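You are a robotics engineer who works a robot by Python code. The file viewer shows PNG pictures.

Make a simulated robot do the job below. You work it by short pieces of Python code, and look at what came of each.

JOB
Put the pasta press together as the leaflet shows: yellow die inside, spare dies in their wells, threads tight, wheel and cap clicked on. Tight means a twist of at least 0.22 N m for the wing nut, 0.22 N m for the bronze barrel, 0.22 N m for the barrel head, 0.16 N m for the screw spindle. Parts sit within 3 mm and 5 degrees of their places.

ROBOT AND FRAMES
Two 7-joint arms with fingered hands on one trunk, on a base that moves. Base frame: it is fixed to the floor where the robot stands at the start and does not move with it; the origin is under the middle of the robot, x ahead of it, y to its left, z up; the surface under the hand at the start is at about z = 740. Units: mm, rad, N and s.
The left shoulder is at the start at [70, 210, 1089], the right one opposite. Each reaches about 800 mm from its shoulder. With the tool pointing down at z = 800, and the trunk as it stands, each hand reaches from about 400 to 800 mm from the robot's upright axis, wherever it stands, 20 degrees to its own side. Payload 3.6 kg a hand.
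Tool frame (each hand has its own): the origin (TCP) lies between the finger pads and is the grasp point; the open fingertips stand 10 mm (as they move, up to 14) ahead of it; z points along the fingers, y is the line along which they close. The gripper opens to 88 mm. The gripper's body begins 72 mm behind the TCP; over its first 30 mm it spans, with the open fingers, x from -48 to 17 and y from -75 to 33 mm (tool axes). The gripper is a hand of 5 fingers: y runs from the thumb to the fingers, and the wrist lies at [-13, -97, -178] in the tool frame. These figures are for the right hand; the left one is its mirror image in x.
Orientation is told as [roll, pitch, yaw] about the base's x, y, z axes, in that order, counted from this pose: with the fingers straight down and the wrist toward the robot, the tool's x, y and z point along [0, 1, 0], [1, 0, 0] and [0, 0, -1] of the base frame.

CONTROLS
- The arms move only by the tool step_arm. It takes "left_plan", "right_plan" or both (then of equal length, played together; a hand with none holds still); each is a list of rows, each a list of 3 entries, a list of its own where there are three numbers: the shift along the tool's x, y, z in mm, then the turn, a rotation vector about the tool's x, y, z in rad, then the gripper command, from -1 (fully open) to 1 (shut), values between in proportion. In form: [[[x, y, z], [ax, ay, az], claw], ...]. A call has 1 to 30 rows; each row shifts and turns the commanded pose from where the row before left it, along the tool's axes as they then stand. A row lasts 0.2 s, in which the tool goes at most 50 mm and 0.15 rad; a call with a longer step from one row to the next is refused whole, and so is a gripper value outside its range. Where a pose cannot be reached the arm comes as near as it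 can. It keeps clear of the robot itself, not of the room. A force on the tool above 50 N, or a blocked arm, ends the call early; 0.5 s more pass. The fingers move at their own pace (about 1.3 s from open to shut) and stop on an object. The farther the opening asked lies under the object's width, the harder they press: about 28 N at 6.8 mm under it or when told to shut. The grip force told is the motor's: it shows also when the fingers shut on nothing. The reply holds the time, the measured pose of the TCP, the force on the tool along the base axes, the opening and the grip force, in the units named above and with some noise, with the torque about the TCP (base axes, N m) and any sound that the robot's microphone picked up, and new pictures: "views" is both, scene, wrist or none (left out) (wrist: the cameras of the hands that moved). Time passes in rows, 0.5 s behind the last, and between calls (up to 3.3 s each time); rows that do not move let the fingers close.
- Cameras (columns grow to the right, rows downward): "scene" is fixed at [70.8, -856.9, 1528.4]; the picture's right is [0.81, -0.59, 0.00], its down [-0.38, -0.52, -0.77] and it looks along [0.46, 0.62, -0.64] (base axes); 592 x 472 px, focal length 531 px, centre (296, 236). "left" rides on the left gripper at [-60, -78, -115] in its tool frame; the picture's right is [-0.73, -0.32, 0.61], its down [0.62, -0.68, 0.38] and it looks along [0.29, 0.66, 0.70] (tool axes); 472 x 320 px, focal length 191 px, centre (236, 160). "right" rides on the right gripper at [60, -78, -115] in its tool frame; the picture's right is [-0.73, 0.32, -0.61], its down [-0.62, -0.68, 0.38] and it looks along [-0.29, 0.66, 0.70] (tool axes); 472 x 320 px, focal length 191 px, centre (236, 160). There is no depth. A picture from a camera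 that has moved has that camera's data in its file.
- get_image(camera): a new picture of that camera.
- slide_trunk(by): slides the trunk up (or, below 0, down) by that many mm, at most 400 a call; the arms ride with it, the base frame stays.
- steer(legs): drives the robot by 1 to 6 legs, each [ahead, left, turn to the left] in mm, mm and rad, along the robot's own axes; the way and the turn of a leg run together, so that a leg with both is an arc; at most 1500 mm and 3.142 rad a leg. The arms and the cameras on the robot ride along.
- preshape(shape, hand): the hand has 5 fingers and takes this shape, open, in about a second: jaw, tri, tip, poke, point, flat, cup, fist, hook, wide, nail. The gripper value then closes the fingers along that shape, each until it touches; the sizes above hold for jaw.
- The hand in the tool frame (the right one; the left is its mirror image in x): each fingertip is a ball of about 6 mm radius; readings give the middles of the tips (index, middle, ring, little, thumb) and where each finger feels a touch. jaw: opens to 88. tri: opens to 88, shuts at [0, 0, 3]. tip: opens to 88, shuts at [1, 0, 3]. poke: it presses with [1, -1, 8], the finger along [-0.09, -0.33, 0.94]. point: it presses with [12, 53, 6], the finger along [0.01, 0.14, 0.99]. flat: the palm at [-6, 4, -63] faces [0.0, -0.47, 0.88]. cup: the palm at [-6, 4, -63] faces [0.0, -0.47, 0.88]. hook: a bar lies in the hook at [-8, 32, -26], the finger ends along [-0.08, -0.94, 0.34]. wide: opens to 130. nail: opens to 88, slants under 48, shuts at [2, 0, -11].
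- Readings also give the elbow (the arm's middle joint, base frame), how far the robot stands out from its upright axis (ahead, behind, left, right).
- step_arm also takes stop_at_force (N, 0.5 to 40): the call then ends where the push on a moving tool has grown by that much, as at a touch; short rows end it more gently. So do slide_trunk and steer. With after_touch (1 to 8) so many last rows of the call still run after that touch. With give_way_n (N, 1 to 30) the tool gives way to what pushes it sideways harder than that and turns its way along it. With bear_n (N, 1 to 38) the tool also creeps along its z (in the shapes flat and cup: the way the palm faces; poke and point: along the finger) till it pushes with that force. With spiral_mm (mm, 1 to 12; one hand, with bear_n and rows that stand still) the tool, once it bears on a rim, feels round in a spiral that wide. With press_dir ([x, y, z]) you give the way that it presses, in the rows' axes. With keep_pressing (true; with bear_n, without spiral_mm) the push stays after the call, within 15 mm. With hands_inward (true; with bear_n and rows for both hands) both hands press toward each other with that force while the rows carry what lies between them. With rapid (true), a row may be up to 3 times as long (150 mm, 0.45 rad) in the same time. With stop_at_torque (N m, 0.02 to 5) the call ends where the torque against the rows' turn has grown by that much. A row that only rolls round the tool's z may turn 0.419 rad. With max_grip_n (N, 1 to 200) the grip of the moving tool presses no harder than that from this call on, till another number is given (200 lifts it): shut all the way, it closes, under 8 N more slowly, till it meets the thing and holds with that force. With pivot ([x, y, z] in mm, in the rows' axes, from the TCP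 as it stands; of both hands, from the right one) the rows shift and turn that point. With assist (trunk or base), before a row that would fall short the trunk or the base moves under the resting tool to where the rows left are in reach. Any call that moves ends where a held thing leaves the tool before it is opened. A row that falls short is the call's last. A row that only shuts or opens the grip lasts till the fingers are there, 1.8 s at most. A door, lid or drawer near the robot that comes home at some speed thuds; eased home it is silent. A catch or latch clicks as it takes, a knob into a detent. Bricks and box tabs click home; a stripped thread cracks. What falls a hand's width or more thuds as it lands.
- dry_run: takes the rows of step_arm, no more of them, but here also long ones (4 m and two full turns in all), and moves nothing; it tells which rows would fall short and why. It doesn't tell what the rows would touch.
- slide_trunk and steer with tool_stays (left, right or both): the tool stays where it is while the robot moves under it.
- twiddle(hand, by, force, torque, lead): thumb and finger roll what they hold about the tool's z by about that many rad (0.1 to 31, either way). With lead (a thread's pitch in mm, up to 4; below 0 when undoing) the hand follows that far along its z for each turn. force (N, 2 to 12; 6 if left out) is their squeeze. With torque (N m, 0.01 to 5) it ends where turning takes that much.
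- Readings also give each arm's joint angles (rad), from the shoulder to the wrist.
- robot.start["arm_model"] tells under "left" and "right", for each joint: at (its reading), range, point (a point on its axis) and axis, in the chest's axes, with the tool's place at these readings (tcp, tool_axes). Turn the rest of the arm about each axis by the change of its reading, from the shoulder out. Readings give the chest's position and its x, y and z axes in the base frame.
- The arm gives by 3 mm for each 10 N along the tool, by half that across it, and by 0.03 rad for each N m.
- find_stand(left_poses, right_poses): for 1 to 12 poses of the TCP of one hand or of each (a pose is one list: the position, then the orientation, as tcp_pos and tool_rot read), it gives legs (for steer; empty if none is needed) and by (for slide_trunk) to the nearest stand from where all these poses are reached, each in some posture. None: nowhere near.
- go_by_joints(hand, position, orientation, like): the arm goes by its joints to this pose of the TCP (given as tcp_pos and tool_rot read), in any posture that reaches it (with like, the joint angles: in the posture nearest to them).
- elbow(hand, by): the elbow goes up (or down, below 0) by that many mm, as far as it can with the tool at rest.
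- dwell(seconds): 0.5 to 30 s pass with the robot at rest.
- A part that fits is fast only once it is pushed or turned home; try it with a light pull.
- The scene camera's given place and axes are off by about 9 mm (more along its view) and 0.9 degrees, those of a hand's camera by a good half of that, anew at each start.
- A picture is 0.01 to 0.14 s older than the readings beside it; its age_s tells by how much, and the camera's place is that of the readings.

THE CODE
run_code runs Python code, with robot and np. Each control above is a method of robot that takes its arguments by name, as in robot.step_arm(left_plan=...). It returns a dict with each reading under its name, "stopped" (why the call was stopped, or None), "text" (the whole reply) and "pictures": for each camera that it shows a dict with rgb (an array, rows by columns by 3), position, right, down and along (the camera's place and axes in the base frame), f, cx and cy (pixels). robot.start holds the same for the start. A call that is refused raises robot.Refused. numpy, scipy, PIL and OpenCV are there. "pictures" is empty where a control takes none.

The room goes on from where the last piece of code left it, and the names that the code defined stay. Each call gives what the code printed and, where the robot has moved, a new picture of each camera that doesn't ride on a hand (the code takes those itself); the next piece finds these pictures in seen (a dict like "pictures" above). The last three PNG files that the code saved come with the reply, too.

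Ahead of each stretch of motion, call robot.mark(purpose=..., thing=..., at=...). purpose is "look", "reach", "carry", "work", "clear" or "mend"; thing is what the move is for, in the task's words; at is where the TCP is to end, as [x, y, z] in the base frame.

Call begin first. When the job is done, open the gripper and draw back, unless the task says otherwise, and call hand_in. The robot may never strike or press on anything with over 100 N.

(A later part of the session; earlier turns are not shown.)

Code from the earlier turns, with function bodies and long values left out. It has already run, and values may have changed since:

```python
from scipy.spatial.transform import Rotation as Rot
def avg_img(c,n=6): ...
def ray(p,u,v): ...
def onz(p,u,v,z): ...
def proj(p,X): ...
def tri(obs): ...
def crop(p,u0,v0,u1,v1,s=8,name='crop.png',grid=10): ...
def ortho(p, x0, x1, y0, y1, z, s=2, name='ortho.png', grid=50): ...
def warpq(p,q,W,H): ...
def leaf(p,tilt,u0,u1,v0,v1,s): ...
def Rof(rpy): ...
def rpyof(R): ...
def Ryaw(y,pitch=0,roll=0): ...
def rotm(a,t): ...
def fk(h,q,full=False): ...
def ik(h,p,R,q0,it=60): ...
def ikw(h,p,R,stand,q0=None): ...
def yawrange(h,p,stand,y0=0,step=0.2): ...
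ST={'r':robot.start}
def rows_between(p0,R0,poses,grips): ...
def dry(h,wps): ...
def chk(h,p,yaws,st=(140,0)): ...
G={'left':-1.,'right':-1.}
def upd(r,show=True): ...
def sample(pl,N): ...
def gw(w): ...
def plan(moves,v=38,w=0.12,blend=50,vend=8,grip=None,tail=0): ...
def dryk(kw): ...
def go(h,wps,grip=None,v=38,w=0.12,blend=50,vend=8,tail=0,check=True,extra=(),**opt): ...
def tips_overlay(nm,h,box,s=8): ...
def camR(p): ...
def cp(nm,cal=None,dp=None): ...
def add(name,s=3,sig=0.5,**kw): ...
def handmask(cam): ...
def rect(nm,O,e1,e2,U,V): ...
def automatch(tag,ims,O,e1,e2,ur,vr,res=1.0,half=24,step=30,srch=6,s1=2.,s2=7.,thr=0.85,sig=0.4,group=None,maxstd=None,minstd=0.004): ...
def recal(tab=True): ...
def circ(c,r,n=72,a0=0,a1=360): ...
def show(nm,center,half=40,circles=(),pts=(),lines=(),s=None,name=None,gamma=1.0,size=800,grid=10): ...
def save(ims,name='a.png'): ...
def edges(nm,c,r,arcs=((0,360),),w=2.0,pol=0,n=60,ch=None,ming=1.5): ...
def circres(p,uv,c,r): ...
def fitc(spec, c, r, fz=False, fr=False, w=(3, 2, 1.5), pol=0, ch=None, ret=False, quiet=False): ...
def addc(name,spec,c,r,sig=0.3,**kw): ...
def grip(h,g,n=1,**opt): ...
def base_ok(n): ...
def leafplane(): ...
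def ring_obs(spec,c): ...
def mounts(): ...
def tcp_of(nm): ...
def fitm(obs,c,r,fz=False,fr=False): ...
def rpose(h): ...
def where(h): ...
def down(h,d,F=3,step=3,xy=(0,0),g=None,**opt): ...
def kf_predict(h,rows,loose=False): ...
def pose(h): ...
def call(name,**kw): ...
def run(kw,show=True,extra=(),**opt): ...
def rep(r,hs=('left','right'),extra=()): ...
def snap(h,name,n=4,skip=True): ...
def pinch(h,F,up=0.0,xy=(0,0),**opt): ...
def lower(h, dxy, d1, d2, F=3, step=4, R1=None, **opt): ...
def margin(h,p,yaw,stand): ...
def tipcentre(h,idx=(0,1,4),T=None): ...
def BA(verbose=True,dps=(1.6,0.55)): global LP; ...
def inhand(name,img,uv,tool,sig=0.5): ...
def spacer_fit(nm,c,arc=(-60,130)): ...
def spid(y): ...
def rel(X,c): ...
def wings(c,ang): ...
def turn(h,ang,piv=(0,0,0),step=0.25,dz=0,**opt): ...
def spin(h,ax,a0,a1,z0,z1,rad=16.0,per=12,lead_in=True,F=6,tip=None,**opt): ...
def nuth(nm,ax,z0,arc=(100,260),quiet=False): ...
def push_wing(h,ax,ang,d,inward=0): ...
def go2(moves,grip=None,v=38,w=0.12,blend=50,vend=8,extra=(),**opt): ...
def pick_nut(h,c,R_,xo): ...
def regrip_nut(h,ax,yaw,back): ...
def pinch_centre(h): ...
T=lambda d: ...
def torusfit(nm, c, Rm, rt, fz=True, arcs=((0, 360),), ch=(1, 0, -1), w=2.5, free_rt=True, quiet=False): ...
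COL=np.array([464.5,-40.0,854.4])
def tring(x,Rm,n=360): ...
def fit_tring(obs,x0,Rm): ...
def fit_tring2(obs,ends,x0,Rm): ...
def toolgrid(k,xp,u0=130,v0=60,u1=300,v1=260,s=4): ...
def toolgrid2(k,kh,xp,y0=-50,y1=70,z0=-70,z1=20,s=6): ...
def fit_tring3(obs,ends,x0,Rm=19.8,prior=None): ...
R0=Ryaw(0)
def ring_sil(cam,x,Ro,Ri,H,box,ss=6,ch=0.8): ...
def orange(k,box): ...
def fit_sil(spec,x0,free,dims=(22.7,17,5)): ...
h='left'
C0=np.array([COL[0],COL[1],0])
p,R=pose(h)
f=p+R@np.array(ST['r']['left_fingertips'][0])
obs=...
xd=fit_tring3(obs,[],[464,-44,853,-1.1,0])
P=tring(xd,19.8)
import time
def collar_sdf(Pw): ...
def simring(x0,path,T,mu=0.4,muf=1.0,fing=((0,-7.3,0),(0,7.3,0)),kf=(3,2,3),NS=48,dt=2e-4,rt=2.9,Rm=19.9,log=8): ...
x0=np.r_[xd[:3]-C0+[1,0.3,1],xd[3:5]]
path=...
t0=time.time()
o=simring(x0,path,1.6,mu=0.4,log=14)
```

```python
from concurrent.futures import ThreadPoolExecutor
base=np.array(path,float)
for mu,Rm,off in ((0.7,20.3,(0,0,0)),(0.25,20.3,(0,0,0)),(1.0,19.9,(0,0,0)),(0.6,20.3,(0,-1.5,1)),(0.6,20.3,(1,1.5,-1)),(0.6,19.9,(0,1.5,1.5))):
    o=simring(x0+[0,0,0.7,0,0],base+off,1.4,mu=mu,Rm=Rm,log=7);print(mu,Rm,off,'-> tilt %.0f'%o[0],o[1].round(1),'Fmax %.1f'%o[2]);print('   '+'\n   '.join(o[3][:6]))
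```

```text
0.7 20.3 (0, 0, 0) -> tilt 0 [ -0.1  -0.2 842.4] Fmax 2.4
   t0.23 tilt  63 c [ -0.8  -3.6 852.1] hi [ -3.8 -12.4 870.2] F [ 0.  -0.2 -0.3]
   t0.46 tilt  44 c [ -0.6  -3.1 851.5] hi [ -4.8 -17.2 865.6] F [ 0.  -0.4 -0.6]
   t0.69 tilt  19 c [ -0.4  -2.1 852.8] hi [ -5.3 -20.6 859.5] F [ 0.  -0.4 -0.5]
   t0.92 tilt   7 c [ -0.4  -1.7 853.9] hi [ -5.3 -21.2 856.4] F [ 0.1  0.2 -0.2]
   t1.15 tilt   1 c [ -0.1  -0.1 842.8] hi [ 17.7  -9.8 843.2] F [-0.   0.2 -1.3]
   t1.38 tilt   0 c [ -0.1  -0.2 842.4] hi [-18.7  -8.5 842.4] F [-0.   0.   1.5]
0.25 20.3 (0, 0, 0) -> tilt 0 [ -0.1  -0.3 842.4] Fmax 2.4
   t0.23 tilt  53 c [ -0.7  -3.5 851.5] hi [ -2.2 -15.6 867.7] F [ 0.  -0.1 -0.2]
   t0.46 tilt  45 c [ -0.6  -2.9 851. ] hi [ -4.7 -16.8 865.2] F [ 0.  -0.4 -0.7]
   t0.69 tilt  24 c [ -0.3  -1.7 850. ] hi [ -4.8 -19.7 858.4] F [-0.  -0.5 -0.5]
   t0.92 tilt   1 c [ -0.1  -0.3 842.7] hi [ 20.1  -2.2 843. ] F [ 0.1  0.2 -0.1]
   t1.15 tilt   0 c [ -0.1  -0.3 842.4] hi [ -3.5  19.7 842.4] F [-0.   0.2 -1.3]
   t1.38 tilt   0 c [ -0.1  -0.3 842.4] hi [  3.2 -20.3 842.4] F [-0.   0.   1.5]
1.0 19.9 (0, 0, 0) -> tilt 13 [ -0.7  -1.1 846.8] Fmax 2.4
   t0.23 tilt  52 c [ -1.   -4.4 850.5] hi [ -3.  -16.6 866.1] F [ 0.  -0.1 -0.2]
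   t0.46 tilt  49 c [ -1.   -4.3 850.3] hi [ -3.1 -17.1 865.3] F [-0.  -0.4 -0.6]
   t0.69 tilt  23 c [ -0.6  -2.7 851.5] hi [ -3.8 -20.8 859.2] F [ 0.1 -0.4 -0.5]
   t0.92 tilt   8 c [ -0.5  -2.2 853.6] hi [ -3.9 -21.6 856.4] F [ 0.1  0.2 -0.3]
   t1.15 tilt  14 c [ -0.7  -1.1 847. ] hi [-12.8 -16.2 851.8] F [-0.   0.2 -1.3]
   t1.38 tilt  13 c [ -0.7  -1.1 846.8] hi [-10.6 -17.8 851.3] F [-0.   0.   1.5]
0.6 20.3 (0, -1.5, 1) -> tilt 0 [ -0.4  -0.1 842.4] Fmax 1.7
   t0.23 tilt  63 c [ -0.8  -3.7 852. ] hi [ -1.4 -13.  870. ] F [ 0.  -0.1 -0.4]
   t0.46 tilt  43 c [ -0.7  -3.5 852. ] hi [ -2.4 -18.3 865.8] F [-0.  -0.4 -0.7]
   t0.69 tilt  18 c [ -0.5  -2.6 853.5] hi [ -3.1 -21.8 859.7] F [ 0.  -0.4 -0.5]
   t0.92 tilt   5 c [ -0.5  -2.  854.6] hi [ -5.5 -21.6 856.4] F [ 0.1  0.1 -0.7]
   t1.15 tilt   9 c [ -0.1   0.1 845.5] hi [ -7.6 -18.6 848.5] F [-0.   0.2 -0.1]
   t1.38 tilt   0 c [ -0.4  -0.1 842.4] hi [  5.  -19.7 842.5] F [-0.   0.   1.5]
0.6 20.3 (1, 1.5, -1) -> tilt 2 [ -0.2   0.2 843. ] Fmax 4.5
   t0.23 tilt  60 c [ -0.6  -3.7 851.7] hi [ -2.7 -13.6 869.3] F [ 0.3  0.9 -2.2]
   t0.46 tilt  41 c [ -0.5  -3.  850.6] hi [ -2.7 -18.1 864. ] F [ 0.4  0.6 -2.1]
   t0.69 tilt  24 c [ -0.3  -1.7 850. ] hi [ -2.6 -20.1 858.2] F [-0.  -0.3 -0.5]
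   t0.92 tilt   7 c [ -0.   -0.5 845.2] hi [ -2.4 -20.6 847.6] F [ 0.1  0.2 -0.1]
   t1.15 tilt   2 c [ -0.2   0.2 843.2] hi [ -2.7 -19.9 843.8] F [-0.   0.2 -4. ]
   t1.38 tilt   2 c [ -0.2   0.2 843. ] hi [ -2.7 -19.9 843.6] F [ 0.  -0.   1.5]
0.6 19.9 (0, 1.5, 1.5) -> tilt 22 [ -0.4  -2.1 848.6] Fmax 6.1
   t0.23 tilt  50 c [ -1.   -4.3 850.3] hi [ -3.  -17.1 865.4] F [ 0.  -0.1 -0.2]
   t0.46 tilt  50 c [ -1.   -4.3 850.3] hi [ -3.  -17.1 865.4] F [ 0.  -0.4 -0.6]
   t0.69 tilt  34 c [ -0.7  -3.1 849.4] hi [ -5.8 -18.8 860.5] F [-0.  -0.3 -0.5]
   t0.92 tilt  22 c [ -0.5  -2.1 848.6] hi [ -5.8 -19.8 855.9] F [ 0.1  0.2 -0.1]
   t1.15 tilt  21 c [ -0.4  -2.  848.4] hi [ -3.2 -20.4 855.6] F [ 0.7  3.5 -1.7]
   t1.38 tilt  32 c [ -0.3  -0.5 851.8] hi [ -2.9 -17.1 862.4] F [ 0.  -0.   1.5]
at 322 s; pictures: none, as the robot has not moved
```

```python
h='left'
p,R=pose(h);tips=np.array(ST['r']['left_fingertips']);g_=np.array([0,25.5,3.2])
print(p+R@g_-C0)
gp=[(-3.7,-13.6,875.2),(-3.3,-15.4,873.5),(-3,-17.2,871.6),(-3,-18.6,869.6),(-3,-19.9,867.6),(-3,-21,865.7),(-3,-22,864),(-3,-23,862),(-2.7,-22,860.9),(-2.3,-20.7,860.3),(-2,-19.5,860)]
poses=[(C0+np.array(q)-R0@g_,R0) for q in gp]
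r=run({h+'_plan':rows_between(p,R,poses,[G[h]]*len(poses))},stop_at_force=8,extra=('fingertips',))
p,R=pose(h);print(p+R@g_-C0)
snap(h,'L97',n=3);snap('right','R97',n=2);snap('scene','S97',n=2)
fl=[(C0+[0,0,844.5],23),(C0+[0,0,844.5],17.3)]
save([show('L97',COL,40,gamma=0.7,size=640,grid=5,circles=fl),show('R97',COL,18,gamma=0.7,size=640,grid=5),show('S97',COL,18,gamma=0.7,size=640,grid=5,circles=fl)])
```

```text
[ -4.08 -12.55 877.55]
rows 11 t 323.9 stopped: stopped in row 9 (left hand): the force on the tool changed by as much as was asked; the commanded pose now lies on the row's line, as far along as the tool got
  left [437.0, -63.5, 870.6] [0.01, -0.012, -0.004] F [-0.7, 1.1, 1.7] T [0.06, -0.09, 0.06] w 39.7 gf 0.2
   left_fingertips : [[-7.2, 25.5, 3.5], [8.3, 25.1, 2.7], [20.6, -4.8, -46.1], [31.2, -7.4, -52.3], [0.0, -26.7, 1.9]]
   left_touch : [None, [4.3, 24.5, 9.9], None, None, None]
   left joints allow a turn about the tool's z of : [1.396, -1.571]
[ -1.78 -22.42 867.75]
at 324 s; pictures: scene, a.png
```

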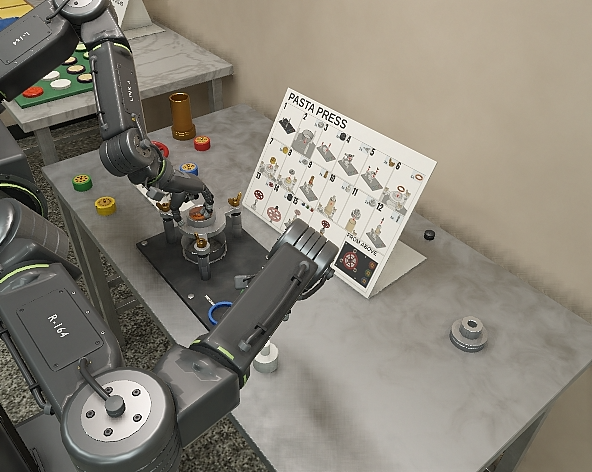

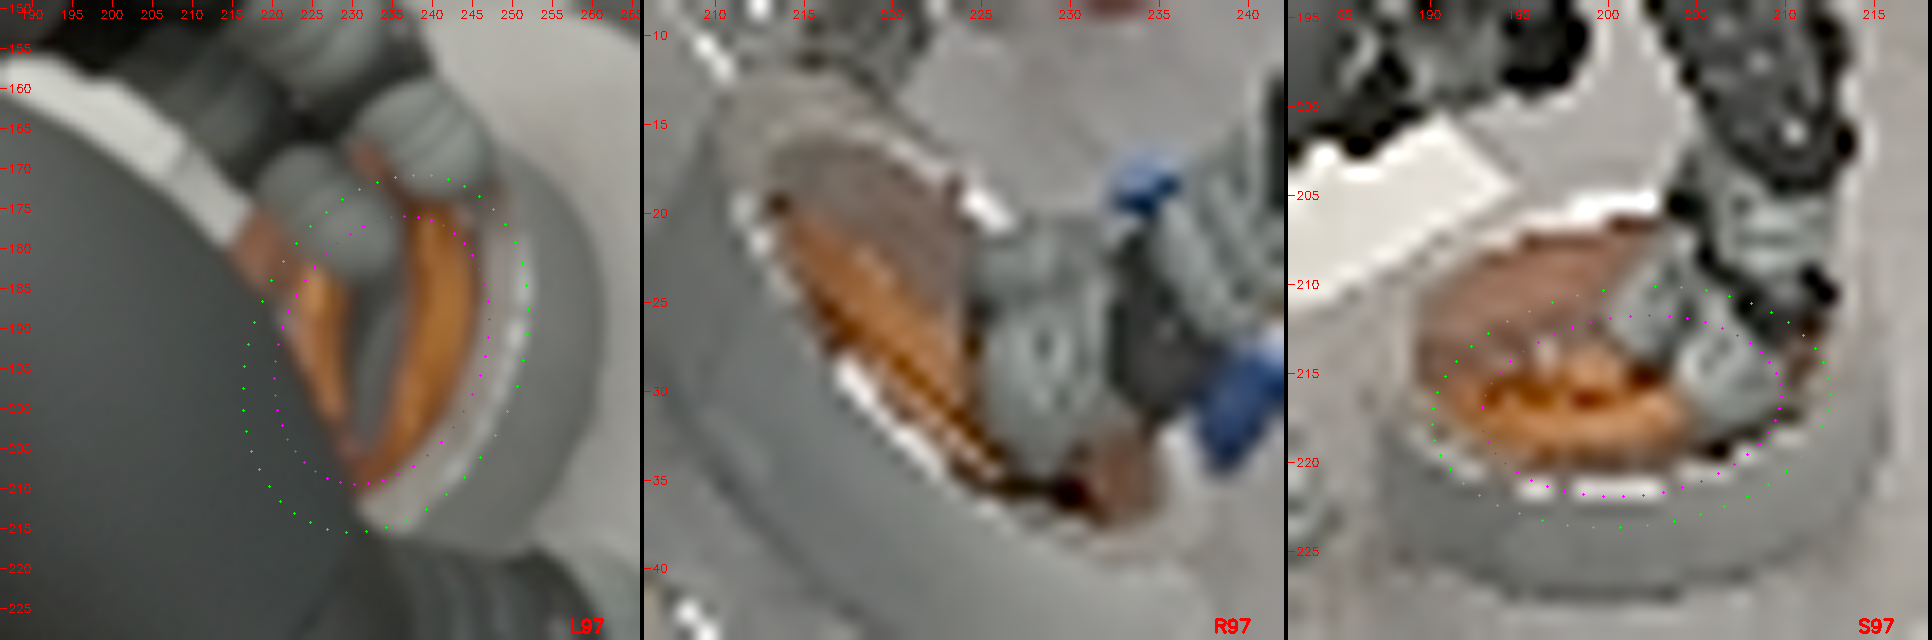

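```python
obs={'L97':[(241,177),(241.3,186),(238.5,196),(234,205),(225,186),(227,196),(231.5,168.5)],'R97':[(215,21.5),(219,25),(223,29.5)],'S97':[(193,217),(197,218),(202,218),(198,214.7),(201,214.3)]}
xe=fit_tring3(obs,[('S97',(190.5,216),(-1,0))],[464,-43,849,-0.5,0],Rm=20.3);P=tring(xe,20.3)
save([show('L97',COL,35,gamma=0.7,size=640,pts=P[::15],grid=5),show('R97',COL,18,gamma=0.7,size=640,pts=P[::15],grid=5),show('S97',COL,18,gamma=0.7,size=640,pts=P[::15],grid=5)])
where('left')
```

```text
[ 0.2  0.2  0.4  0.4  0.4  1.4  0.4  0.2  0.2  0.5  0.1  0.2  0.5  0.1  0.  -1.2]
centre [  1.96  -4.41 849.57] normal [0.17 0.44 0.88] tilt 28 hi [ -4.47 -21.18 859.04] lo [  8.4   12.36 840.11]
  > left [437.18 -62.36 870.63] [  8.98 -12.5   -3.55]
at 324 s; pictures: a.png
```

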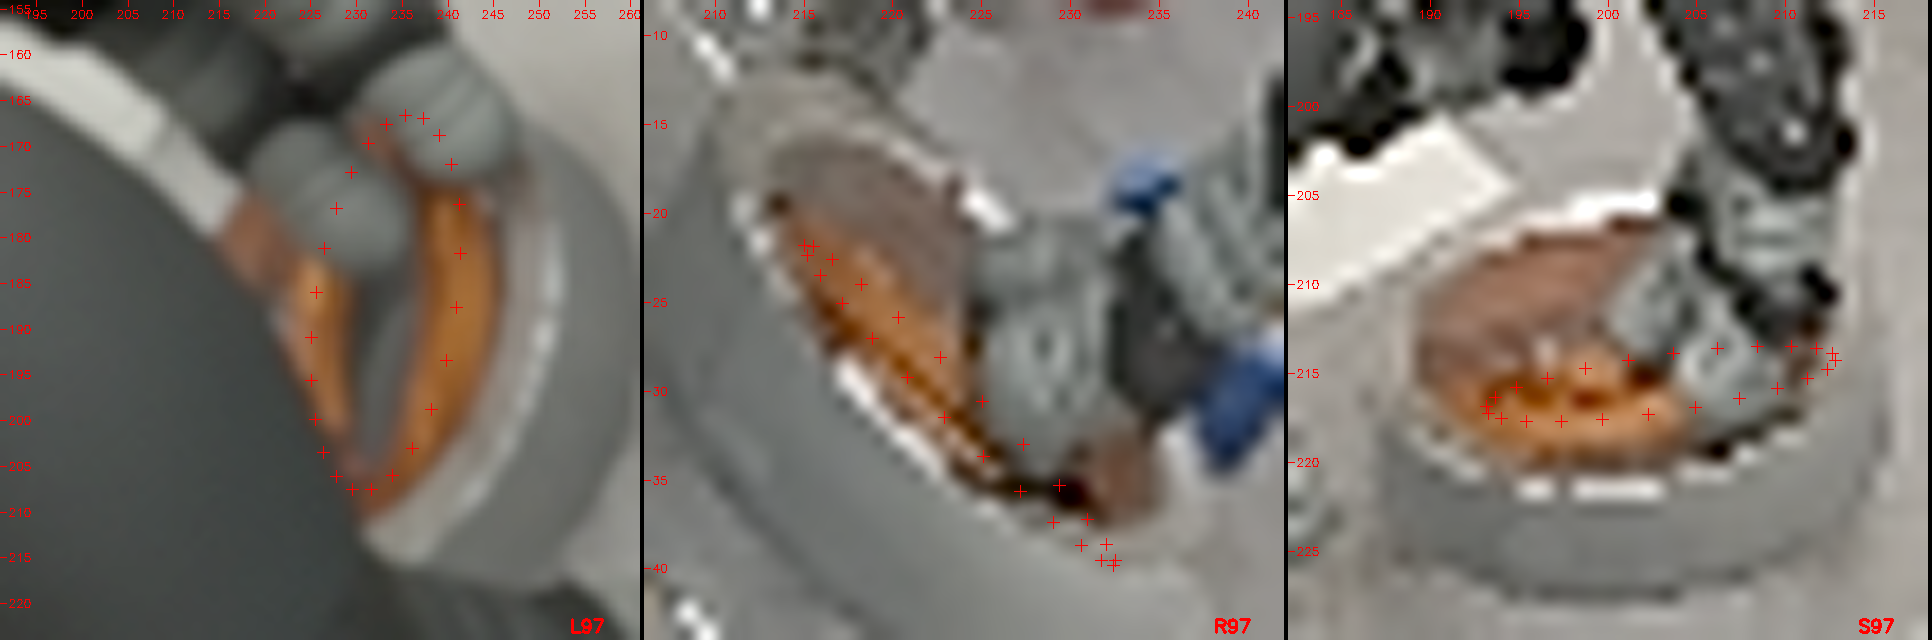

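```python
def cross(a,b): return np.stack([a[...,1]*b[...,2]-a[...,2]*b[...,1],a[...,2]*b[...,0]-a[...,0]*b[...,2],a[...,0]*b[...,1]-a[...,1]*b[...,0]],-1)
def sdbox(q,c,hs,rad):
    d=np.abs(q-c)-(hs-rad);o=np.maximum(d,0);n=np.hypot(o[...,0],o[...,1]);ins=n==0
    g=np.where(ins[...,None],np.stack([d[...,0]>d[...,1],d[...,0]<=d[...,1]],-1),o/(n[...,None]+1e-12))*np.sign(q-c)
    return n+np.minimum(d.max(-1),0)-rad,g
BOX=[(np.array([33.6,844.4]),np.array([10.,10.])),(np.array([28.,834.5]),np.array([10.,5.]))]
def sim2(x0,path,T,mu=0.5,muf=1.0,fing=((0,-7.3,0),(0,7.3,0)),frad=None,kf=(3,2,3),NS=48,dt=2.5e-4,Ro=23.1,Ri=17.3,H=5,er=0.8,cr=0.3,k=4.,log=8,tail=0.25,state=None):
    m=0.03;Rm=(Ro+Ri)/2;I=np.array([.5,.5,1])*m*(Rm*1e-3)**2;g=0.1/m
    a=np.linspace(0,2*np.pi,NS,endpoint=False);sec=[(Ro-er,H/2-er),(Ro-er,0),(Ro-er,-H/2+er),(Rm,-H/2+er),(Ri+er,-H/2+er)]
    B=np.concatenate([np.stack([r_*np.cos(a),r_*np.sin(a),0*a+z_],1) for r_,z_ in sec]);n_=len(B)
    c=np.array(x0[:3],float);Rw=Rot.from_rotvec([x0[3],x0[4],0]).as_matrix();v=np.zeros(3);w=np.zeros(3)
    fing=np.array(fing,float);frad=np.full(len(fing),6.) if frad is None else np.array(frad,float);ts=np.linspace(0,T,len(path));path=np.array(path,float);Fp=path[0]+fing;Fv=np.zeros_like(Fp);mf=0.02
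    S=np.zeros((2,n_,3));Sf=np.zeros((len(fing),3));out=[];n=int((T+tail)/dt);kf=np.array(kf,float);Fmax=0
    cm=np.stack([np.interp(np.arange(n)*dt,ts,path[:,j]) for j in range(3)],1)
    def con(pen,N,vr,S,mu,k):
        vn=(vr*N).sum(-1);fn=np.maximum(k*pen-0.002*vn,0)*(pen>0);S+=(vr-vn[...,None]*N)*dt;S-=(S*N).sum(-1,keepdims=True)*N
        ft=-k*.7*S;mag=np.sqrt((ft*ft).sum(-1))+1e-12;sc=np.minimum(1,mu*fn/mag);S*=sc[...,None];return fn[...,None]*N+ft*sc[...,None]
    def rz(P):
        r=np.hypot(P[:,0],P[:,1])+1e-9;return np.stack([r,P[:,2]],1),P[:,0]/r,P[:,1]/r
    for i in range(n):
        rr=B@Rw.T;Pw=c+rr;vp=v+cross(w[None],rr);q,cx,sy=rz(Pw);F=np.zeros((n_,3))
        for b,(bc,bh) in enumerate(BOX):
            d,gq=sdbox(q,bc,bh,cr);act=d<er;S[b][~act]=0
            if act.any():
                Sb=S[b][act];F[act]+=con(er-d[act],np.stack([gq[act,0]*cx[act],gq[act,0]*sy[act],gq[act,1]],1),vp[act],Sb,mu,k);S[b][act]=Sb
        L=(Fp-c)@Rw;q,cx,sy=rz(L);d,gq=sdbox(q,np.array([Rm,0]),np.array([(Ro-Ri)/2,H/2]),er);N=-np.stack([gq[:,0]*cx,gq[:,0]*sy,gq[:,1]],1)@Rw.T
        rf=Fp+N*frad[:,None]-c;Ff=con(np.maximum(frad-d,0),N,v+cross(w[None],rf)-Fv,Sf,muf,8.)
        q,cx,sy=rz(Fp);Fc=0
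        for bc,bh in BOX:
            d,gq=sdbox(q,bc,bh,cr);Fc=Fc+(20*np.maximum(frad-d,0))[:,None]*np.stack([gq[:,0]*cx,gq[:,0]*sy,gq[:,1]],1)
        sp=kf*(cm[i]+fing-Fp);Fv+=(sp-Ff+Fc-0.01*Fv)/mf*1e3*dt;Fp+=Fv*dt;Fmax=max(Fmax,np.linalg.norm(sp.sum(0)))
        v+=((F.sum(0)+Ff.sum(0))/m*1e3-[0,0,g*1e3])*dt-v*4*dt;tq=(cross(rr,F).sum(0)+cross(rf,Ff).sum(0))*1e-3;w=Rw@(Rw.T@w+Rw.T@tq/I*dt)*(1-4*dt)
        c=c+v*dt;th=w*dt;K=np.array([[0,-th[2],th[1]],[th[2],0,-th[0]],[-th[1],th[0],0]]);Rw=(np.eye(3)+K+K@K/2)@Rw
        if (i+1)%(n//log)==0:
            nz=Rw[:,2];out.append('G %s tilt %3.0f az %4.0f c %s F %s'%(cm[i].round(1),np.degrees(np.arccos(min(1,abs(nz[2])))),np.degrees(np.arctan2(nz[1],nz[0])),c.round(1),sp.sum(0).round(1)))
    nz=Rw[:,2]*np.sign(Rw[2,2]);t=np.arccos(min(1,nz[2]));ax=np.array([-nz[1],nz[0]])/(np.hypot(nz[0],nz[1])+1e-9)
    return np.degrees(t),np.r_[c,ax*t],Fmax,out
x0=np.r_[-0.8,-3.3,853,xd[3:5]]
hist=[(-4.1,-12.5,879),(-4.1,-12.5,877.5)]+gp[:9]
import os;print(os.cpu_count())
for mu,Ro,k in ((0.5,23.1,4),(0.9,23.1,4),(0.9,22.6,4),(0.5,22.6,4)):
    t0=time.time();o=sim2(x0,hist,1.2,mu=mu,Ro=Ro,k=k,log=7);print(mu,Ro,k,'-> tilt %.0f'%o[0],o[1].round(1),'Fmax %.1f'%o[2],round(time.time()-t0));print('   '+'\n   '.join(o[3]))
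```

```text
2
0.5 23.1 4 -> tilt 1 [  0.3   0.2 842.3   0.   -0. ] Fmax 2.0 4
   G [ -3.8 -13.3 875.8] tilt  60 az   78 c [ -0.7  -3.2 853. ] F [ 0.1 -0.1 -0.6]
   G [ -3.2 -16.2 872.6] tilt  50 az   80 c [ -0.5  -3.  852.3] F [ 0.6 -0.2 -1. ]
   G [ -3.  -18.8 869.3] tilt  37 az   79 c [ -0.4  -2.2 851.6] F [ 0.1 -0.3 -0.9]
   G [ -3.  -20.9 865.9] tilt   1 az   -6 c [ -0.1  -0.2 842.5] F [ 0.  -0.2 -0.3]
   G [ -3.  -22.6 862.8] tilt   0 az   55 c [  0.2   0.3 842. ] F [-0.  -0.2 -0.3]
   G [ -2.7 -22.  860.9] tilt  11 az -125 c [ -0.1  -0.2 846.2] F [ 0.  0. -0.]
   G [ -2.7 -22.  860.9] tilt   1 az -144 c [  0.3   0.2 842.4] F [0. 0. 0.]
0.9 23.1 4 -> tilt 0 [ -0.2  -2.1 856.7  -0.   -0. ] Fmax 5.2 5
   G [ -3.8 -13.3 875.8] tilt  60 az   78 c [ -0.7  -3.2 853. ] F [ 0.2 -0.1 -0.6]
   G [ -3.2 -16.2 872.6] tilt  50 az   80 c [ -0.5  -3.  852.4] F [ 0.8 -0.1 -0.9]
   G [ -3.  -18.8 869.3] tilt  34 az   82 c [ -0.3  -2.4 852.9] F [ 0.5 -0.1 -0.7]
   G [ -3.  -20.9 865.9] tilt  18 az   85 c [ -0.1  -1.9 854. ] F [ 0.5 -0.  -0.7]
   G [ -3.  -22.6 862.8] tilt   1 az   87 c [ -0.2  -2.1 856.7] F [ 0.1 -0.5 -1.5]
   G [ -2.7 -22.  860.9] tilt   0 az   96 c [ -0.2  -2.1 856.7] F [ 0.5  0.7 -4.9]
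   G [ -2.7 -22.  860.9] tilt   0 az   96 c [ -0.2  -2.1 856.7] F [ 0.5  0.7 -4.9]
0.9 22.6 4 -> tilt 6 [ -0.4  -0.3 844.2  -0.    0.1] Fmax 3.6 4
   G [ -3.8 -13.3 875.8] tilt  56 az   78 c [ -0.9  -4.1 851.3] F [ 0.1 -0.2 -0.4]
   G [ -3.2 -16.2 872.6] tilt  54 az   78 c [ -0.8  -4.  851.1] F [ 0.1 -0.3 -0.4]
   G [ -3.  -18.8 869.3] tilt  44 az   79 c [ -0.7  -3.7 850.4] F [ 0.1 -0.5 -1.3]
   G [ -3.  -20.9 865.9] tilt   4 az -102 c [  0.4   0.8 853.5] F [ 0.  -0.2 -0.3]
   G [ -3.  -22.6 862.8] tilt   1 az  142 c [ -0.3  -0.3 842.2] F [-0.  -0.2 -0.3]
   G [ -2.7 -22.  860.9] tilt   2 az   51 c [ -0.2  -0.3 842.8] F [ 0.  0. -0.]
   G [ -2.7 -22.  860.9] tilt   6 az   21 c [ -0.5  -0.3 844.2] F [0. 0. 0.]
0.5 22.6 4 -> tilt 34 [ -0.7  -3.8 848.3  -0.6   0.1] Fmax 10.1 5
   G [ -3.8 -13.3 875.8] tilt  51 az   78 c [ -0.8  -3.9 850.8] F [ 0.1 -0.2 -0.4]
   G [ -3.2 -16.2 872.6] tilt  51 az   78 c [ -0.8  -3.9 850.8] F [ 0.  -0.3 -0.3]
   G [ -3.  -18.8 869.3] tilt  44 az   79 c [ -0.7  -3.7 850. ] F [ 0.1 -0.4 -0.9]
   G [ -3.  -20.9 865.9] tilt  39 az   80 c [ -0.7  -3.8 849.2] F [ 0.3 -1.3 -3.7]
   G [ -3.  -22.6 862.8] tilt  35 az   80 c [ -0.7  -3.8 848.7] F [ 0.4 -2.9 -7.8]
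   G [ -2.7 -22.  860.9] tilt  34 az   80 c [ -0.7  -3.8 848.3] F [ 0.9 -1.8 -9.8]
   G [ -2.7 -22.  860.9] tilt  34 az   80 c [ -0.7  -3.8 848.3] F [ 0.9 -1.8 -9.8]
at 324 s; pictures: none, as the robot has not moved
```

```python
J={}
for mu,Ro in ((0.5,22.6),(0.8,22.6)):
    o=sim2(np.r_[-0.7,-3.7,849.5,-0.66,0.13],[(-3,-19.9,868.5)]+gp[4:8]+[(-3,-23,866)],0.6,mu=mu,Ro=Ro,log=2,tail=0.05);J[(mu,Ro)]=o[1];print(mu,Ro,'tilt %.0f'%o[0],o[1].round(2),o[2].round(1))
def test(name,path,T=1.0,verbose=False,**kw):
    for (mu,Ro),xj in J.items():
        o=sim2(xj,path,T,mu=mu,Ro=Ro,log=6,**kw);print(name,mu,'-> tilt %.0f'%o[0],o[1][:3].round(1),'Fmax %.1f'%o[2])
        if verbose:print('   '+'\n   '.join(o[3]))
test('S1 pull',[(-3,-23,866),(-3,-26,865),(-3,-29,863.5),(-3,-29,861.5),(-2.5,-24,861),(-2,-19.5,860)],verbose=True)
test('S2 hard',[(-3,-23,866),(-3,-23.5,861),(-3,-24,857),(-2.5,-22,858),(-2,-19.5,860)],verbose=True)
test('S8 thumb',[(0,0,850),(0,1.5,838),(0,5.5,837),(0,8,841),(0,10.5,843),(0,3,843),(0,0,850)],fing=((0,0,0),),frad=(7.5,),kf=(3,3,3),verbose=True,T=1.4)
```

```text
0.5 22.6 tilt 35 [ -0.7   -3.74 848.63  -0.6    0.12] 8.9
0.8 22.6 tilt 0 [ -0.56  -0.83 842.01  -0.    -0.  ] 5.3
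S1 pull 0.5 -> tilt 6 [  0.8  -0.3 844.2] Fmax 8.6
   G [ -3.  -26.1 864.9] tilt  34 az   79 c [ -0.7  -3.8 848.5] F [-0.3 -5.7 -3.9]
   G [ -3.  -29.  863.3] tilt  72 az -105 c [ -1.5 -15.8 875. ] F [ 0.3 -0.5 -3.8]
   G [ -2.9 -28.4 861.4] tilt  40 az -100 c [ -0.9  -6.  867.5] F [ 0.1 -2.2 -5.4]
   G [ -2.4 -23.3 860.8] tilt   0 az -158 c [  0.3  -0.1 842. ] F [ 0.1  0.5 -0.1]
   G [ -2.  -19.5 860. ] tilt   4 az  158 c [  0.3  -0.1 843.4] F [ 0.  0. -1.]
   G [ -2.  -19.5 860. ] tilt   6 az -154 c [  0.8  -0.3 844.1] F [ 0.  0. -1.]
S1 pull 0.8 -> tilt 1 [  0.2  -0.8 842.5] Fmax 1.2
   G [ -3.  -26.1 864.9] tilt   1 az  102 c [ -0.4  -0.8 842.5] F [ 0.  -0.3 -0.2]
   G [ -3.  -29.  863.3] tilt   2 az   12 c [ -0.1  -0.9 842.9] F [ 0.   0.  -0.2]
   G [ -2.9 -28.4 861.4] tilt   0 az  -32 c [ -0.4  -0.7 842.1] F [ 0.   0.5 -0.1]
   G [ -2.4 -23.3 860.8] tilt   2 az   61 c [ -0.4  -0.7 842.8] F [ 0.1  0.5 -0.1]
   G [ -2.  -19.5 860. ] tilt   5 az  125 c [ -0.4  -0.7 843.7] F [ 0.  0. -1.]
   G [ -2.  -19.5 860. ] tilt   1 az   69 c [  0.2  -0.8 842.5] F [ 0.  0. -1.]
S2 hard 0.5 -> tilt 33 [ -0.7  -3.5 848. ] Fmax 26.3
   G [ -3.  -23.4 861.8] tilt  34 az   79 c [ -0.7  -3.7 848.3] F [-0.3 -1.6 -9.7]
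   G [ -3.  -23.8 858.3] tilt  32 az   79 c [ -0.7  -3.6 847.8] F [ -0.2  -1.9 -20.3]
   G [ -2.8 -23.  857.5] tilt  31 az   79 c [ -0.7  -3.6 847.7] F [  0.3  -0.5 -23.8]
   G [ -2.3 -21.2 858.7] tilt  32 az   79 c [ -0.7  -3.6 847.7] F [  1.4   3.2 -18.4]
   G [ -2.  -19.5 860. ] tilt  33 az   79 c [ -0.7  -3.5 848. ] F [ 0.7  2.2 -4.3]
   G [ -2.  -19.5 860. ] tilt  33 az   79 c [ -0.7  -3.5 848. ] F [ 0.7  2.2 -4.3]
S2 hard 0.8 -> tilt 1 [  0.2  -0.8 842.5] Fmax 9.0
   G [ -3.  -23.4 861.8] tilt   1 az  102 c [ -0.4  -0.8 842.5] F [ 0.  -0.  -0.4]
   G [ -3.  -23.8 858.3] tilt   2 az   12 c [ -0.1  -0.9 842.9] F [ 0.  -0.  -5.5]
   G [ -2.8 -23.  857.5] tilt   0 az  -32 c [ -0.4  -0.7 842.1] F [ 0.   0.2 -7.5]
   G [ -2.3 -21.2 858.7] tilt   2 az   61 c [ -0.4  -0.7 842.8] F [ 0.   0.2 -4.5]
   G [ -2.  -19.5 860. ] tilt   5 az  125 c [ -0.4  -0.7 843.7] F [ 0.  0. -1.]
   G [ -2.  -19.5 860. ] tilt   1 az   69 c [  0.2  -0.8 842.5] F [ 0.  0. -1.]
S8 thumb 0.5 -> tilt 27 [ -2.  -1. 850.] Fmax 9.1
   G [  0.    2.2 837.8] tilt  38 az   79 c [ -0.7  -3.3 849.1] F [ 0.   1.2 -0.3]
   G [  0.    6.4 838.4] tilt  36 az   79 c [ -0.6  -3.1 848.8] F [0.1 8.8 0.3]
   G [  0.    9.3 842.1] tilt  34 az   52 c [ -0.9   0.5 852.2] F [ 0.5  5.3 -1.6]
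   G [  0.    5.2 843. ] tilt  27 az   27 c [ -2.1  -1.  850. ] F [-0.  -0.3  0. ]
   G [  0.    0.3 849.2] tilt  27 az   27 c [ -2.  -1. 850.] F [-0.  -0.1  0.3]
   G [  0.   0. 850.] tilt  27 az   27 c [ -2.1  -1.  850. ] F [-0. -0. -0.]
S8 thumb 0.8 -> tilt 2 [ -0.2   0.6 842.9] Fmax 0.6
   G [  0.    2.2 837.8] tilt   4 az   94 c [ -0.3  -0.7 843.6] F [ 0.   0.2 -0. ]
   G [  0.    6.4 838.4] tilt   1 az  -26 c [ -0.4  -0.9 843.3] F [0.  0.1 0.2]
   G [  0.    9.3 842.1] tilt   3 az   57 c [ -0.3  -0.5 843. ] F [-0.   0.1  0.1]
   G [  0.    5.2 843. ] tilt   1 az  -22 c [ -0.3   0.7 842.4] F [ 0.  -0.3 -0. ]
   G [  0.    0.3 849.2] tilt   1 az -146 c [ -0.6   0.7 843.3] F [ 0.  -0.1  0.3]
   G [  0.   0. 850.] tilt   2 az  -84 c [ -0.2   0.6 842.9] F [-0. -0. -0.]
at 324 s; pictures: none, as the robot has not moved
```

```python
def fingers(az,pitch):
    # two fingers whose pads face azimuth az; pitch makes them more upright
    d=np.array([np.cos(az),np.sin(az),0]);s=np.array([-d[1],d[0],0]);P=[];Rr=[]
    dirn=lambda a:-d*np.sin(np.radians(a-pitch))+np.array([0,0,np.cos(np.radians(a-pitch))])
    dip=10*dirn(45)
    for sg in(-1,1):
        for q,r_ in((0*d,6),(dip*.5,6.4),(dip,6.8),(dip+6*dirn(18),7),(dip+12*dirn(18),7.2),(dip+18*dirn(18),7.4)):P.append(q+sg*7.2*s);Rr.append(r_)
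    return np.array(P),np.array(Rr),d
J={}
for mu,Ro in ((0.3,22.6),(0.5,22.6),(0.8,22.3),(0.5,22.9)):
    o=sim2(np.r_[-0.7,-3.5,848.8,-0.58,0.12],[(-3,-15,872),(-3,-15,872)],0.2,mu=mu,Ro=Ro,log=2,tail=0.05);J[(mu,Ro)]=o[1];print(mu,Ro,'tilt %.0f'%o[0],o[1].round(2),o[2].round(1))
J={k:np.r_[-0.7,-3.6,848.8,-0.58,0.12] if np.hypot(*v[3:])<0.3 else v for k,v in J.items()}
for pitch in (15,):
    Pf,Rf,d=fingers(np.radians(78),pitch)
    pth=[d*a+[0,0,z] for a,z in((3,856),(2,848),(1.5,841.5),(3.5,841),(6,842),(8.5,843.5),(9,843.5),(4,843.5),(2,848),(2,858))]
    test('scoop p%d'%pitch,pth,T=1.8,fing=Pf,frad=Rf,kf=(1.5,1.5,2),verbose=True)
```

```text
0.3 22.6 tilt 45 [ -0.62  -2.82 851.21  -0.76   0.16] 0.3
Traceback (most recent call last):
  File "code166", line 11, in <module>
    o=sim2(np.r_[-0.7,-3.5,848.8,-0.58,0.12],[(-3,-15,872),(-3,-15,872)],0.2,mu=mu,Ro=Ro,log=2,tail=0.05);J[(mu,Ro)]=o[1];print(mu,Ro,'tilt %.0f'%o[0],o[1].round(2),o[2].round(1))
                                                                                                                                                                     ^^^^^^^^^^
AttributeError: 'int' object has no attribute 'round'
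at 324 s; pictures: none, as the robot has not moved
```

```python
J={}
for mu,Ro in ((0.3,22.6),(0.5,22.6),(0.8,22.3),(0.5,22.9)):
    o=sim2(np.r_[-0.7,-3.5,848.8,-0.58,0.12],[(-3,-15,882),(-3,-15,882)],0.2,mu=mu,Ro=Ro,log=2,tail=0.05);J[(mu,Ro)]=o[1];print(mu,Ro,'tilt %.0f'%o[0],o[1].round(2))
J={k:np.r_[-0.7,-3.6,848.8,-0.58,0.12] if np.hypot(*v[3:])<0.3 else v for k,v in J.items()}
for pitch in (15,):
    Pf,Rf,d=fingers(np.radians(78),pitch)
    pth=[d*a+[0,0,z] for a,z in((3,856),(2,848),(1.5,841.5),(3.5,841),(6,842),(8.5,843.5),(9,843.5),(4,843.5),(2,848),(2,858))]
    test('scoop p%d'%pitch,pth,T=1.8,fing=Pf,frad=Rf,kf=(1.5,1.5,2),verbose=True)
```

```text
0.3 22.6 tilt 51 [ -0.69  -3.64 850.73  -0.87   0.16]
0.5 22.6 tilt 35 [ -0.8   -3.19 849.41  -0.59   0.14]
0.8 22.3 tilt 34 [ -0.81  -3.41 849.11  -0.57   0.13]
0.5 22.9 tilt 37 [ -0.79  -3.08 849.52  -0.62   0.16]
scoop p15 0.3 -> tilt 45 [ -0.6  -3.6 850.2] Fmax 9.3
   G [  0.3   1.6 843.4] tilt  47 az   79 c [ -0.7  -3.7 850.4] F [-0.1 -0.3 -4. ]
   G [  0.9   4.4 841.4] tilt  52 az   79 c [ -0.4  -2.  850.4] F [ 1.3  6.2 -3.6]
   G [  1.8   8.4 843.5] tilt  61 az   79 c [  0.3   1.2 852.4] F [ 1.7  7.5 -2.2]
   G [  1.    4.8 843.5] tilt  56 az   79 c [ -0.2  -0.8 851.8] F [-0.4 -2.5 -2.1]
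   G [  0.4   2.  853.4] tilt  45 az   80 c [ -0.6  -3.6 850.2] F [0. 0. 6.]
   G [  0.4   2.  858. ] tilt  45 az   80 c [ -0.6  -3.6 850.2] F [0. 0. 0.]
scoop p15 0.5 -> tilt 49 [  0.8  -1.6 867.2] Fmax 11.0
   G [  0.3   1.6 843.4] tilt  35 az   79 c [ -0.6  -2.9 849.8] F [-0.1 -0.3 -3.9]
   G [  0.9   4.4 841.4] tilt  39 az   78 c [ -0.3  -1.7 850.7] F [1.1 5.2 0.3]
   G [  1.8   8.4 843.5] tilt  54 az   78 c [  0.6   2.8 855. ] F [ 2.   9.8 -0.9]
   G [  1.    4.8 843.5] tilt  47 az   78 c [  0.2   1.2 854.3] F [-0.3 -1.2  0.1]
   G [  0.4   2.  853.4] tilt  31 az  122 c [ -0.2  -1.7 863.5] F [ 0.  -0.   6.1]
   G [  0.4   2.  858. ] tilt  49 az -140 c [  0.8  -1.6 867.2] F [0.  0.  0.1]
scoop p15 0.8 -> tilt 57 [ -1.5  -0.3 865.4] Fmax 10.4
   G [  0.3   1.6 843.4] tilt  34 az   77 c [ -0.8  -3.4 849.2] F [-0.1 -0.3 -3.9]
   G [  0.9   4.4 841.4] tilt  34 az   80 c [ -0.4  -2.3 849.5] F [ 0.9  4.4 -0.1]
   G [  1.8   8.4 843.5] tilt  53 az   79 c [  0.6   2.9 854.7] F [ 1.7  9.2 -1.5]
   G [  1.    4.8 843.5] tilt  48 az   77 c [  0.3   1.2 853.8] F [-0.4 -1.7  0.3]
   G [  0.4   2.  853.4] tilt  31 az   27 c [ -0.5  -1.8 863.1] F [-0.   0.   6.1]
   G [  0.4   2.  858. ] tilt  57 az  -79 c [ -1.5  -0.3 865.4] F [0. 0. 0.]
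scoop p15 0.5 -> tilt 38 [ -0.4  -2.5 850.6] Fmax 12.6
   G [  0.3   1.6 843.4] tilt  37 az   75 c [ -0.8  -3.  849.7] F [-0.1 -0.3 -3.9]
   G [  0.9   4.4 841.4] tilt  37 az   75 c [ -0.8  -2.9 849.6] F [1.5 7.  0.4]
   G [  1.8   8.4 843.5] tilt  37 az   75 c [ -0.7  -2.5 849.8] F [ 2.5 11.1  1.2]
   G [  1.    4.8 843.5] tilt  43 az   80 c [ -0.2  -1.4 851.5] F [-0.6 -0.9 -0.8]
   G [  0.4   2.  853.4] tilt  38 az   80 c [ -0.4  -2.5 850.6] F [0. 0. 6.]
   G [  0.4   2.  858. ] tilt  38 az   80 c [ -0.4  -2.5 850.6] F [0. 0. 0.]
at 324 s; pictures: none, as the robot has not moved
```

```python
Pf,Rf,d=fingers(np.pi,0);keep=[0,2,4,6,8,10];Pf,Rf=Pf[keep],Rf[keep];print(Pf.round(1))
def test(name,path,T=1.0,verbose=False,states=None,**kw):
    res={}
    for (mu,Ro),xj in (states or J).items():
        o=sim2(xj,path,T,mu=mu,Ro=Ro,log=6,**kw);print(name,mu,Ro,'-> tilt %.0f'%o[0],o[1][:3].round(1),'Fmax %.1f'%o[2]);res[(mu,Ro)]=o[1]
        if verbose:print('   '+'\n   '.join(o[3]))
    return res
hook=[(-4,-2,868),(-4,-1.5,856),(-4,-5,857),(-4,-9,860),(-4,-13,861.5),(-4,-18,861.5),(-4,-18,861.5)]
K1=test('hook',hook,T=1.8,fing=Pf,frad=Rf,kf=(2,2,2),verbose=True)
```

```text
[[ 0.   7.2  0. ]
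 [ 7.1  7.2  7.1]
 [10.8  7.2 18.5]
 [-0.  -7.2  0. ]
 [ 7.1 -7.2  7.1]
 [10.8 -7.2 18.5]]
hook 0.3 22.6 -> tilt 0 [ -2.5 -15.1 856.9] Fmax 3.1
   G [ -4.   -2.  856.1] tilt  32 az  102 c [  0.6  -2.7 849.9] F [ 0.  -0.7  0.2]
   G [ -4.   -6.1 857.8] tilt  12 az   97 c [  0.4  -3.1 855. ] F [-0.1 -0.9  0.6]
   G [ -4.  -10.7 860.6] tilt  15 az   85 c [ -0.6  -7.7 856.4] F [-0.  -0.8  0.3]
   G [ -4.  -15.8 861.5] tilt  14 az   79 c [ -2.  -12.4 857.5] F [-0. -1.  0.]
   G [ -4.  -18.  861.5] tilt   1 az   80 c [ -2.5 -15.1 856.9] F [ 0. -0. -0.]
   G [ -4.  -18.  861.5] tilt   0 az   80 c [ -2.5 -15.1 856.9] F [ 0. -0. -0.]
hook 0.5 22.6 -> tilt 0 [ -6.4 -15.6 856.9] Fmax 2.4
   G [ -4.   -2.  856.1] tilt  35 az   79 c [ -0.6  -2.9 849.8] F [ 0.  -0.7  0.2]
   G [ -4.   -6.1 857.8] tilt  16 az   66 c [ -1.1  -2.5 854. ] F [-0.2 -1.5  0.8]
   G [ -4.  -10.7 860.6] tilt  17 az   54 c [ -5.   -7.1 856.8] F [-0.  -0.8  0.3]
   G [ -4.  -15.8 861.5] tilt  15 az   63 c [ -6.2 -12.3 857.7] F [-0. -1.  0.]
   G [ -4.  -18.  861.5] tilt   3 az   69 c [ -6.3 -15.3 857.1] F [ 0. -0. -0.]
   G [ -4.  -18.  861.5] tilt   0 az   67 c [ -6.4 -15.6 856.9] F [ 0. -0. -0.]
hook 0.8 22.3 -> tilt 0 [ -8.  -16.1 856.9] Fmax 2.4
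   G [ -4.   -2.  856.1] tilt  34 az   77 c [ -0.8  -3.4 849.2] F [ 0.  -0.7  0.2]
   G [ -4.   -6.1 857.8] tilt  23 az   69 c [ -1.1  -3.  852.4] F [-0.1 -1.7  1.2]
   G [ -4.  -10.7 860.6] tilt  20 az   57 c [ -4.8  -7.1 856.6] F [ 0.  -0.9  0.4]
   G [ -4.  -15.8 861.5] tilt  14 az   61 c [ -7.1 -12.5 857.7] F [-0.  -1.1  0.1]
   G [ -4.  -18.  861.5] tilt   5 az   63 c [ -7.6 -15.4 857.2] F [ 0. -0. -0.]
   G [ -4.  -18.  861.5] tilt   0 az   64 c [ -8.  -16.1 856.9] F [ 0. -0. -0.]
hook 0.5 22.9 -> tilt 0 [ -5.1 -15.8 856.9] Fmax 8.5
   G [ -4.   -2.  856.1] tilt  37 az   75 c [ -0.8  -3.  849.7] F [-0.  -0.7  0.2]
   G [ -4.   -6.1 857.8] tilt  31 az   75 c [ -0.8  -3.1 850.8] F [ 0.  -6.4  4. ]
   G [ -4.  -10.7 860.6] tilt  15 az   58 c [ -4.5  -7.  856.8] F [-0.  -0.9  0.3]
   G [ -4.  -15.8 861.5] tilt  14 az   68 c [ -4.9 -12.2 857.6] F [ 0. -1.  0.]
   G [ -4.  -18.  861.5] tilt   2 az   72 c [ -5.1 -15.3 857. ] F [-0. -0. -0.]
   G [ -4.  -18.  861.5] tilt   0 az   72 c [ -5.1 -15.8 856.9] F [-0. -0. -0.]
at 324 s; pictures: none, as the robot has not moved
```

```python
def slide(c,dz=0,dy=0,dx=0):
    g0=np.array([c[0]+dx,c[1]-20+dy,0]);g1=np.array([dx,-19.3+dy,0]);f=lambda s,z:g0+(g1-g0)*s+[0,0,z+dz]
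    return [f(0,866),f(0,863),f(0.2,862.4),f(0.4,862),f(0.6,861.7),f(0.8,861.3),f(1,860.8),f(1,860),f(1,868)]
for dz,dy,dx in ((0,0,0),(1,1,-1),(-0.7,-1,1)):
    for key,xj in K1.items():
        if key[1]==22.9 and dz: continue
        o=sim2(xj,slide(xj,dz,dy,dx),1.6,mu=key[0],Ro=key[1],log=8,fing=Pf,frad=Rf,kf=(2.5,2,2),tail=0.3);print((dz,dy,dx),key,'-> tilt %.0f'%o[0],o[1][:3].round(1),'Fmax %.1f'%o[2])
        if key==(0.5,22.6):print('   '+'\n   '.join(o[3]))
```

```text
(0, 0, 0) (0.3, 22.6) -> tilt 1 [  0.1   1.  842.3] Fmax 3.6
(0, 0, 0) (0.5, 22.6) -> tilt 35 [ -2.9  -0.2 850. ] Fmax 3.8
   G [ -6.1 -35.  862.9] tilt   0 az   57 c [ -6.3 -15.3 856.9] F [ 0.4  1.1 -0.3]
   G [ -4.6 -31.1 862.3] tilt   0 az  -84 c [ -6.5 -11.7 856.9] F [ 0.5  1.4 -1.3]
   G [ -3.1 -27.3 861.8] tilt   0 az  -81 c [ -5.8  -8.2 857. ] F [ 0.7  1.9 -2. ]
   G [ -1.6 -23.4 861.4] tilt   0 az   22 c [ -4.6  -4.6 856.8] F [ 0.9  2.2 -2.7]
   G [ -0.1 -19.5 860.8] tilt  40 az    6 c [ -3.5  -0.4 852.1] F [ 0.4  1.  -0.1]
   G [  0.  -19.3 861. ] tilt  35 az    5 c [ -2.9  -0.2 850. ] F [-0.  -0.   2.4]
   G [  0.  -19.3 868. ] tilt  35 az    5 c [ -2.9  -0.2 850. ] F [-0. -0.  0.]
   G [  0.  -19.3 868. ] tilt  35 az    5 c [ -2.9  -0.2 850. ] F [-0. -0.  0.]
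(0, 0, 0) (0.8, 22.3) -> tilt 67 [ -5.4  -0.9 850.8] Fmax 4.2
(0, 0, 0) (0.5, 22.9) -> tilt 52 [ -3.2   0.4 851.5] Fmax 4.1
(1, 1, -1) (0.3, 22.6) -> tilt 47 [ -3.7   0.4 850.4] Fmax 3.1
(1, 1, -1) (0.5, 22.6) -> tilt 70 [ -6.3  -0.7 855.6] Fmax 3.5
   G [ -7.1 -34.  863.9] tilt   0 az   57 c [ -6.3 -15.4 856.9] F [ 0.4  1.1 -0.3]
   G [ -5.6 -30.1 863.3] tilt   0 az  -87 c [ -6.5 -11.7 856.9] F [ 0.5  1.4 -1.2]
   G [ -4.1 -26.3 862.8] tilt   0 az  -78 c [ -6.9  -8.2 856.9] F [ 0.7  1.8 -1.8]
   G [ -2.6 -22.4 862.4] tilt   0 az   15 c [ -8.1  -4.9 856.8] F [ 0.8  2.1 -2.5]
   G [ -1.1 -18.5 861.8] tilt  34 az    6 c [ -7.8  -0.8 856.2] F [-0.   1.5 -0.4]
   G [ -1.  -18.3 862. ] tilt  34 az    6 c [ -7.7  -0.8 855.9] F [-0.3  0.7  2.4]
   G [ -1.  -18.3 869. ] tilt  56 az    6 c [ -6.8  -0.8 855.8] F [-0.  0.  0.]
   G [ -1.  -18.3 869. ] tilt  70 az    6 c [ -6.3  -0.7 855.6] F [0. 0. 0.]
(1, 1, -1) (0.8, 22.3) -> tilt 72 [ -6.1  -0.8 852.8] Fmax 4.2
(-0.7, -1, 1) (0.3, 22.6) -> tilt 30 [  2.6  -0.  849.9] Fmax 4.6
(-0.7, -1, 1) (0.5, 22.6) -> tilt 38 [ -3.   -1.1 850.5] Fmax 4.7
   G [ -5.1 -36.  862.2] tilt   0 az  -85 c [ -6.3 -15.7 856.9] F [ 0.5  1.  -2.1]
   G [ -3.6 -32.1 861.6] tilt   0 az  -86 c [ -4.8 -12.3 856.9] F [ 0.5  1.3 -2.5]
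   G [ -2.1 -28.3 861.1] tilt   0 az  -86 c [ -3.   -8.6 857. ] F [ 0.6  1.6 -3.3]
   G [ -0.6 -24.4 860.7] tilt   0 az   -7 c [ -1.5  -5.2 856.9] F [ 1.   2.4 -3.2]
   G [  0.9 -20.5 860.1] tilt  14 az    5 c [ -1.2  -0.7 854.8] F [ 0.3  0.8 -0.3]
   G [  1.  -20.3 860.3] tilt  38 az   21 c [ -3.   -1.2 850.5] F [-0.  -0.   1.8]
   G [  1.  -20.3 867.3] tilt  38 az   21 c [ -3.   -1.1 850.5] F [-0.  0.  0.]
   G [  1.  -20.3 867.3] tilt  38 az   21 c [ -3.   -1.1 850.5] F [-0.  0.  0.]
(-0.7, -1, 1) (0.8, 22.3) -> tilt 0 [  0.    0.7 842. ] Fmax 4.5
at 324 s; pictures: none, as the robot has not moved
```

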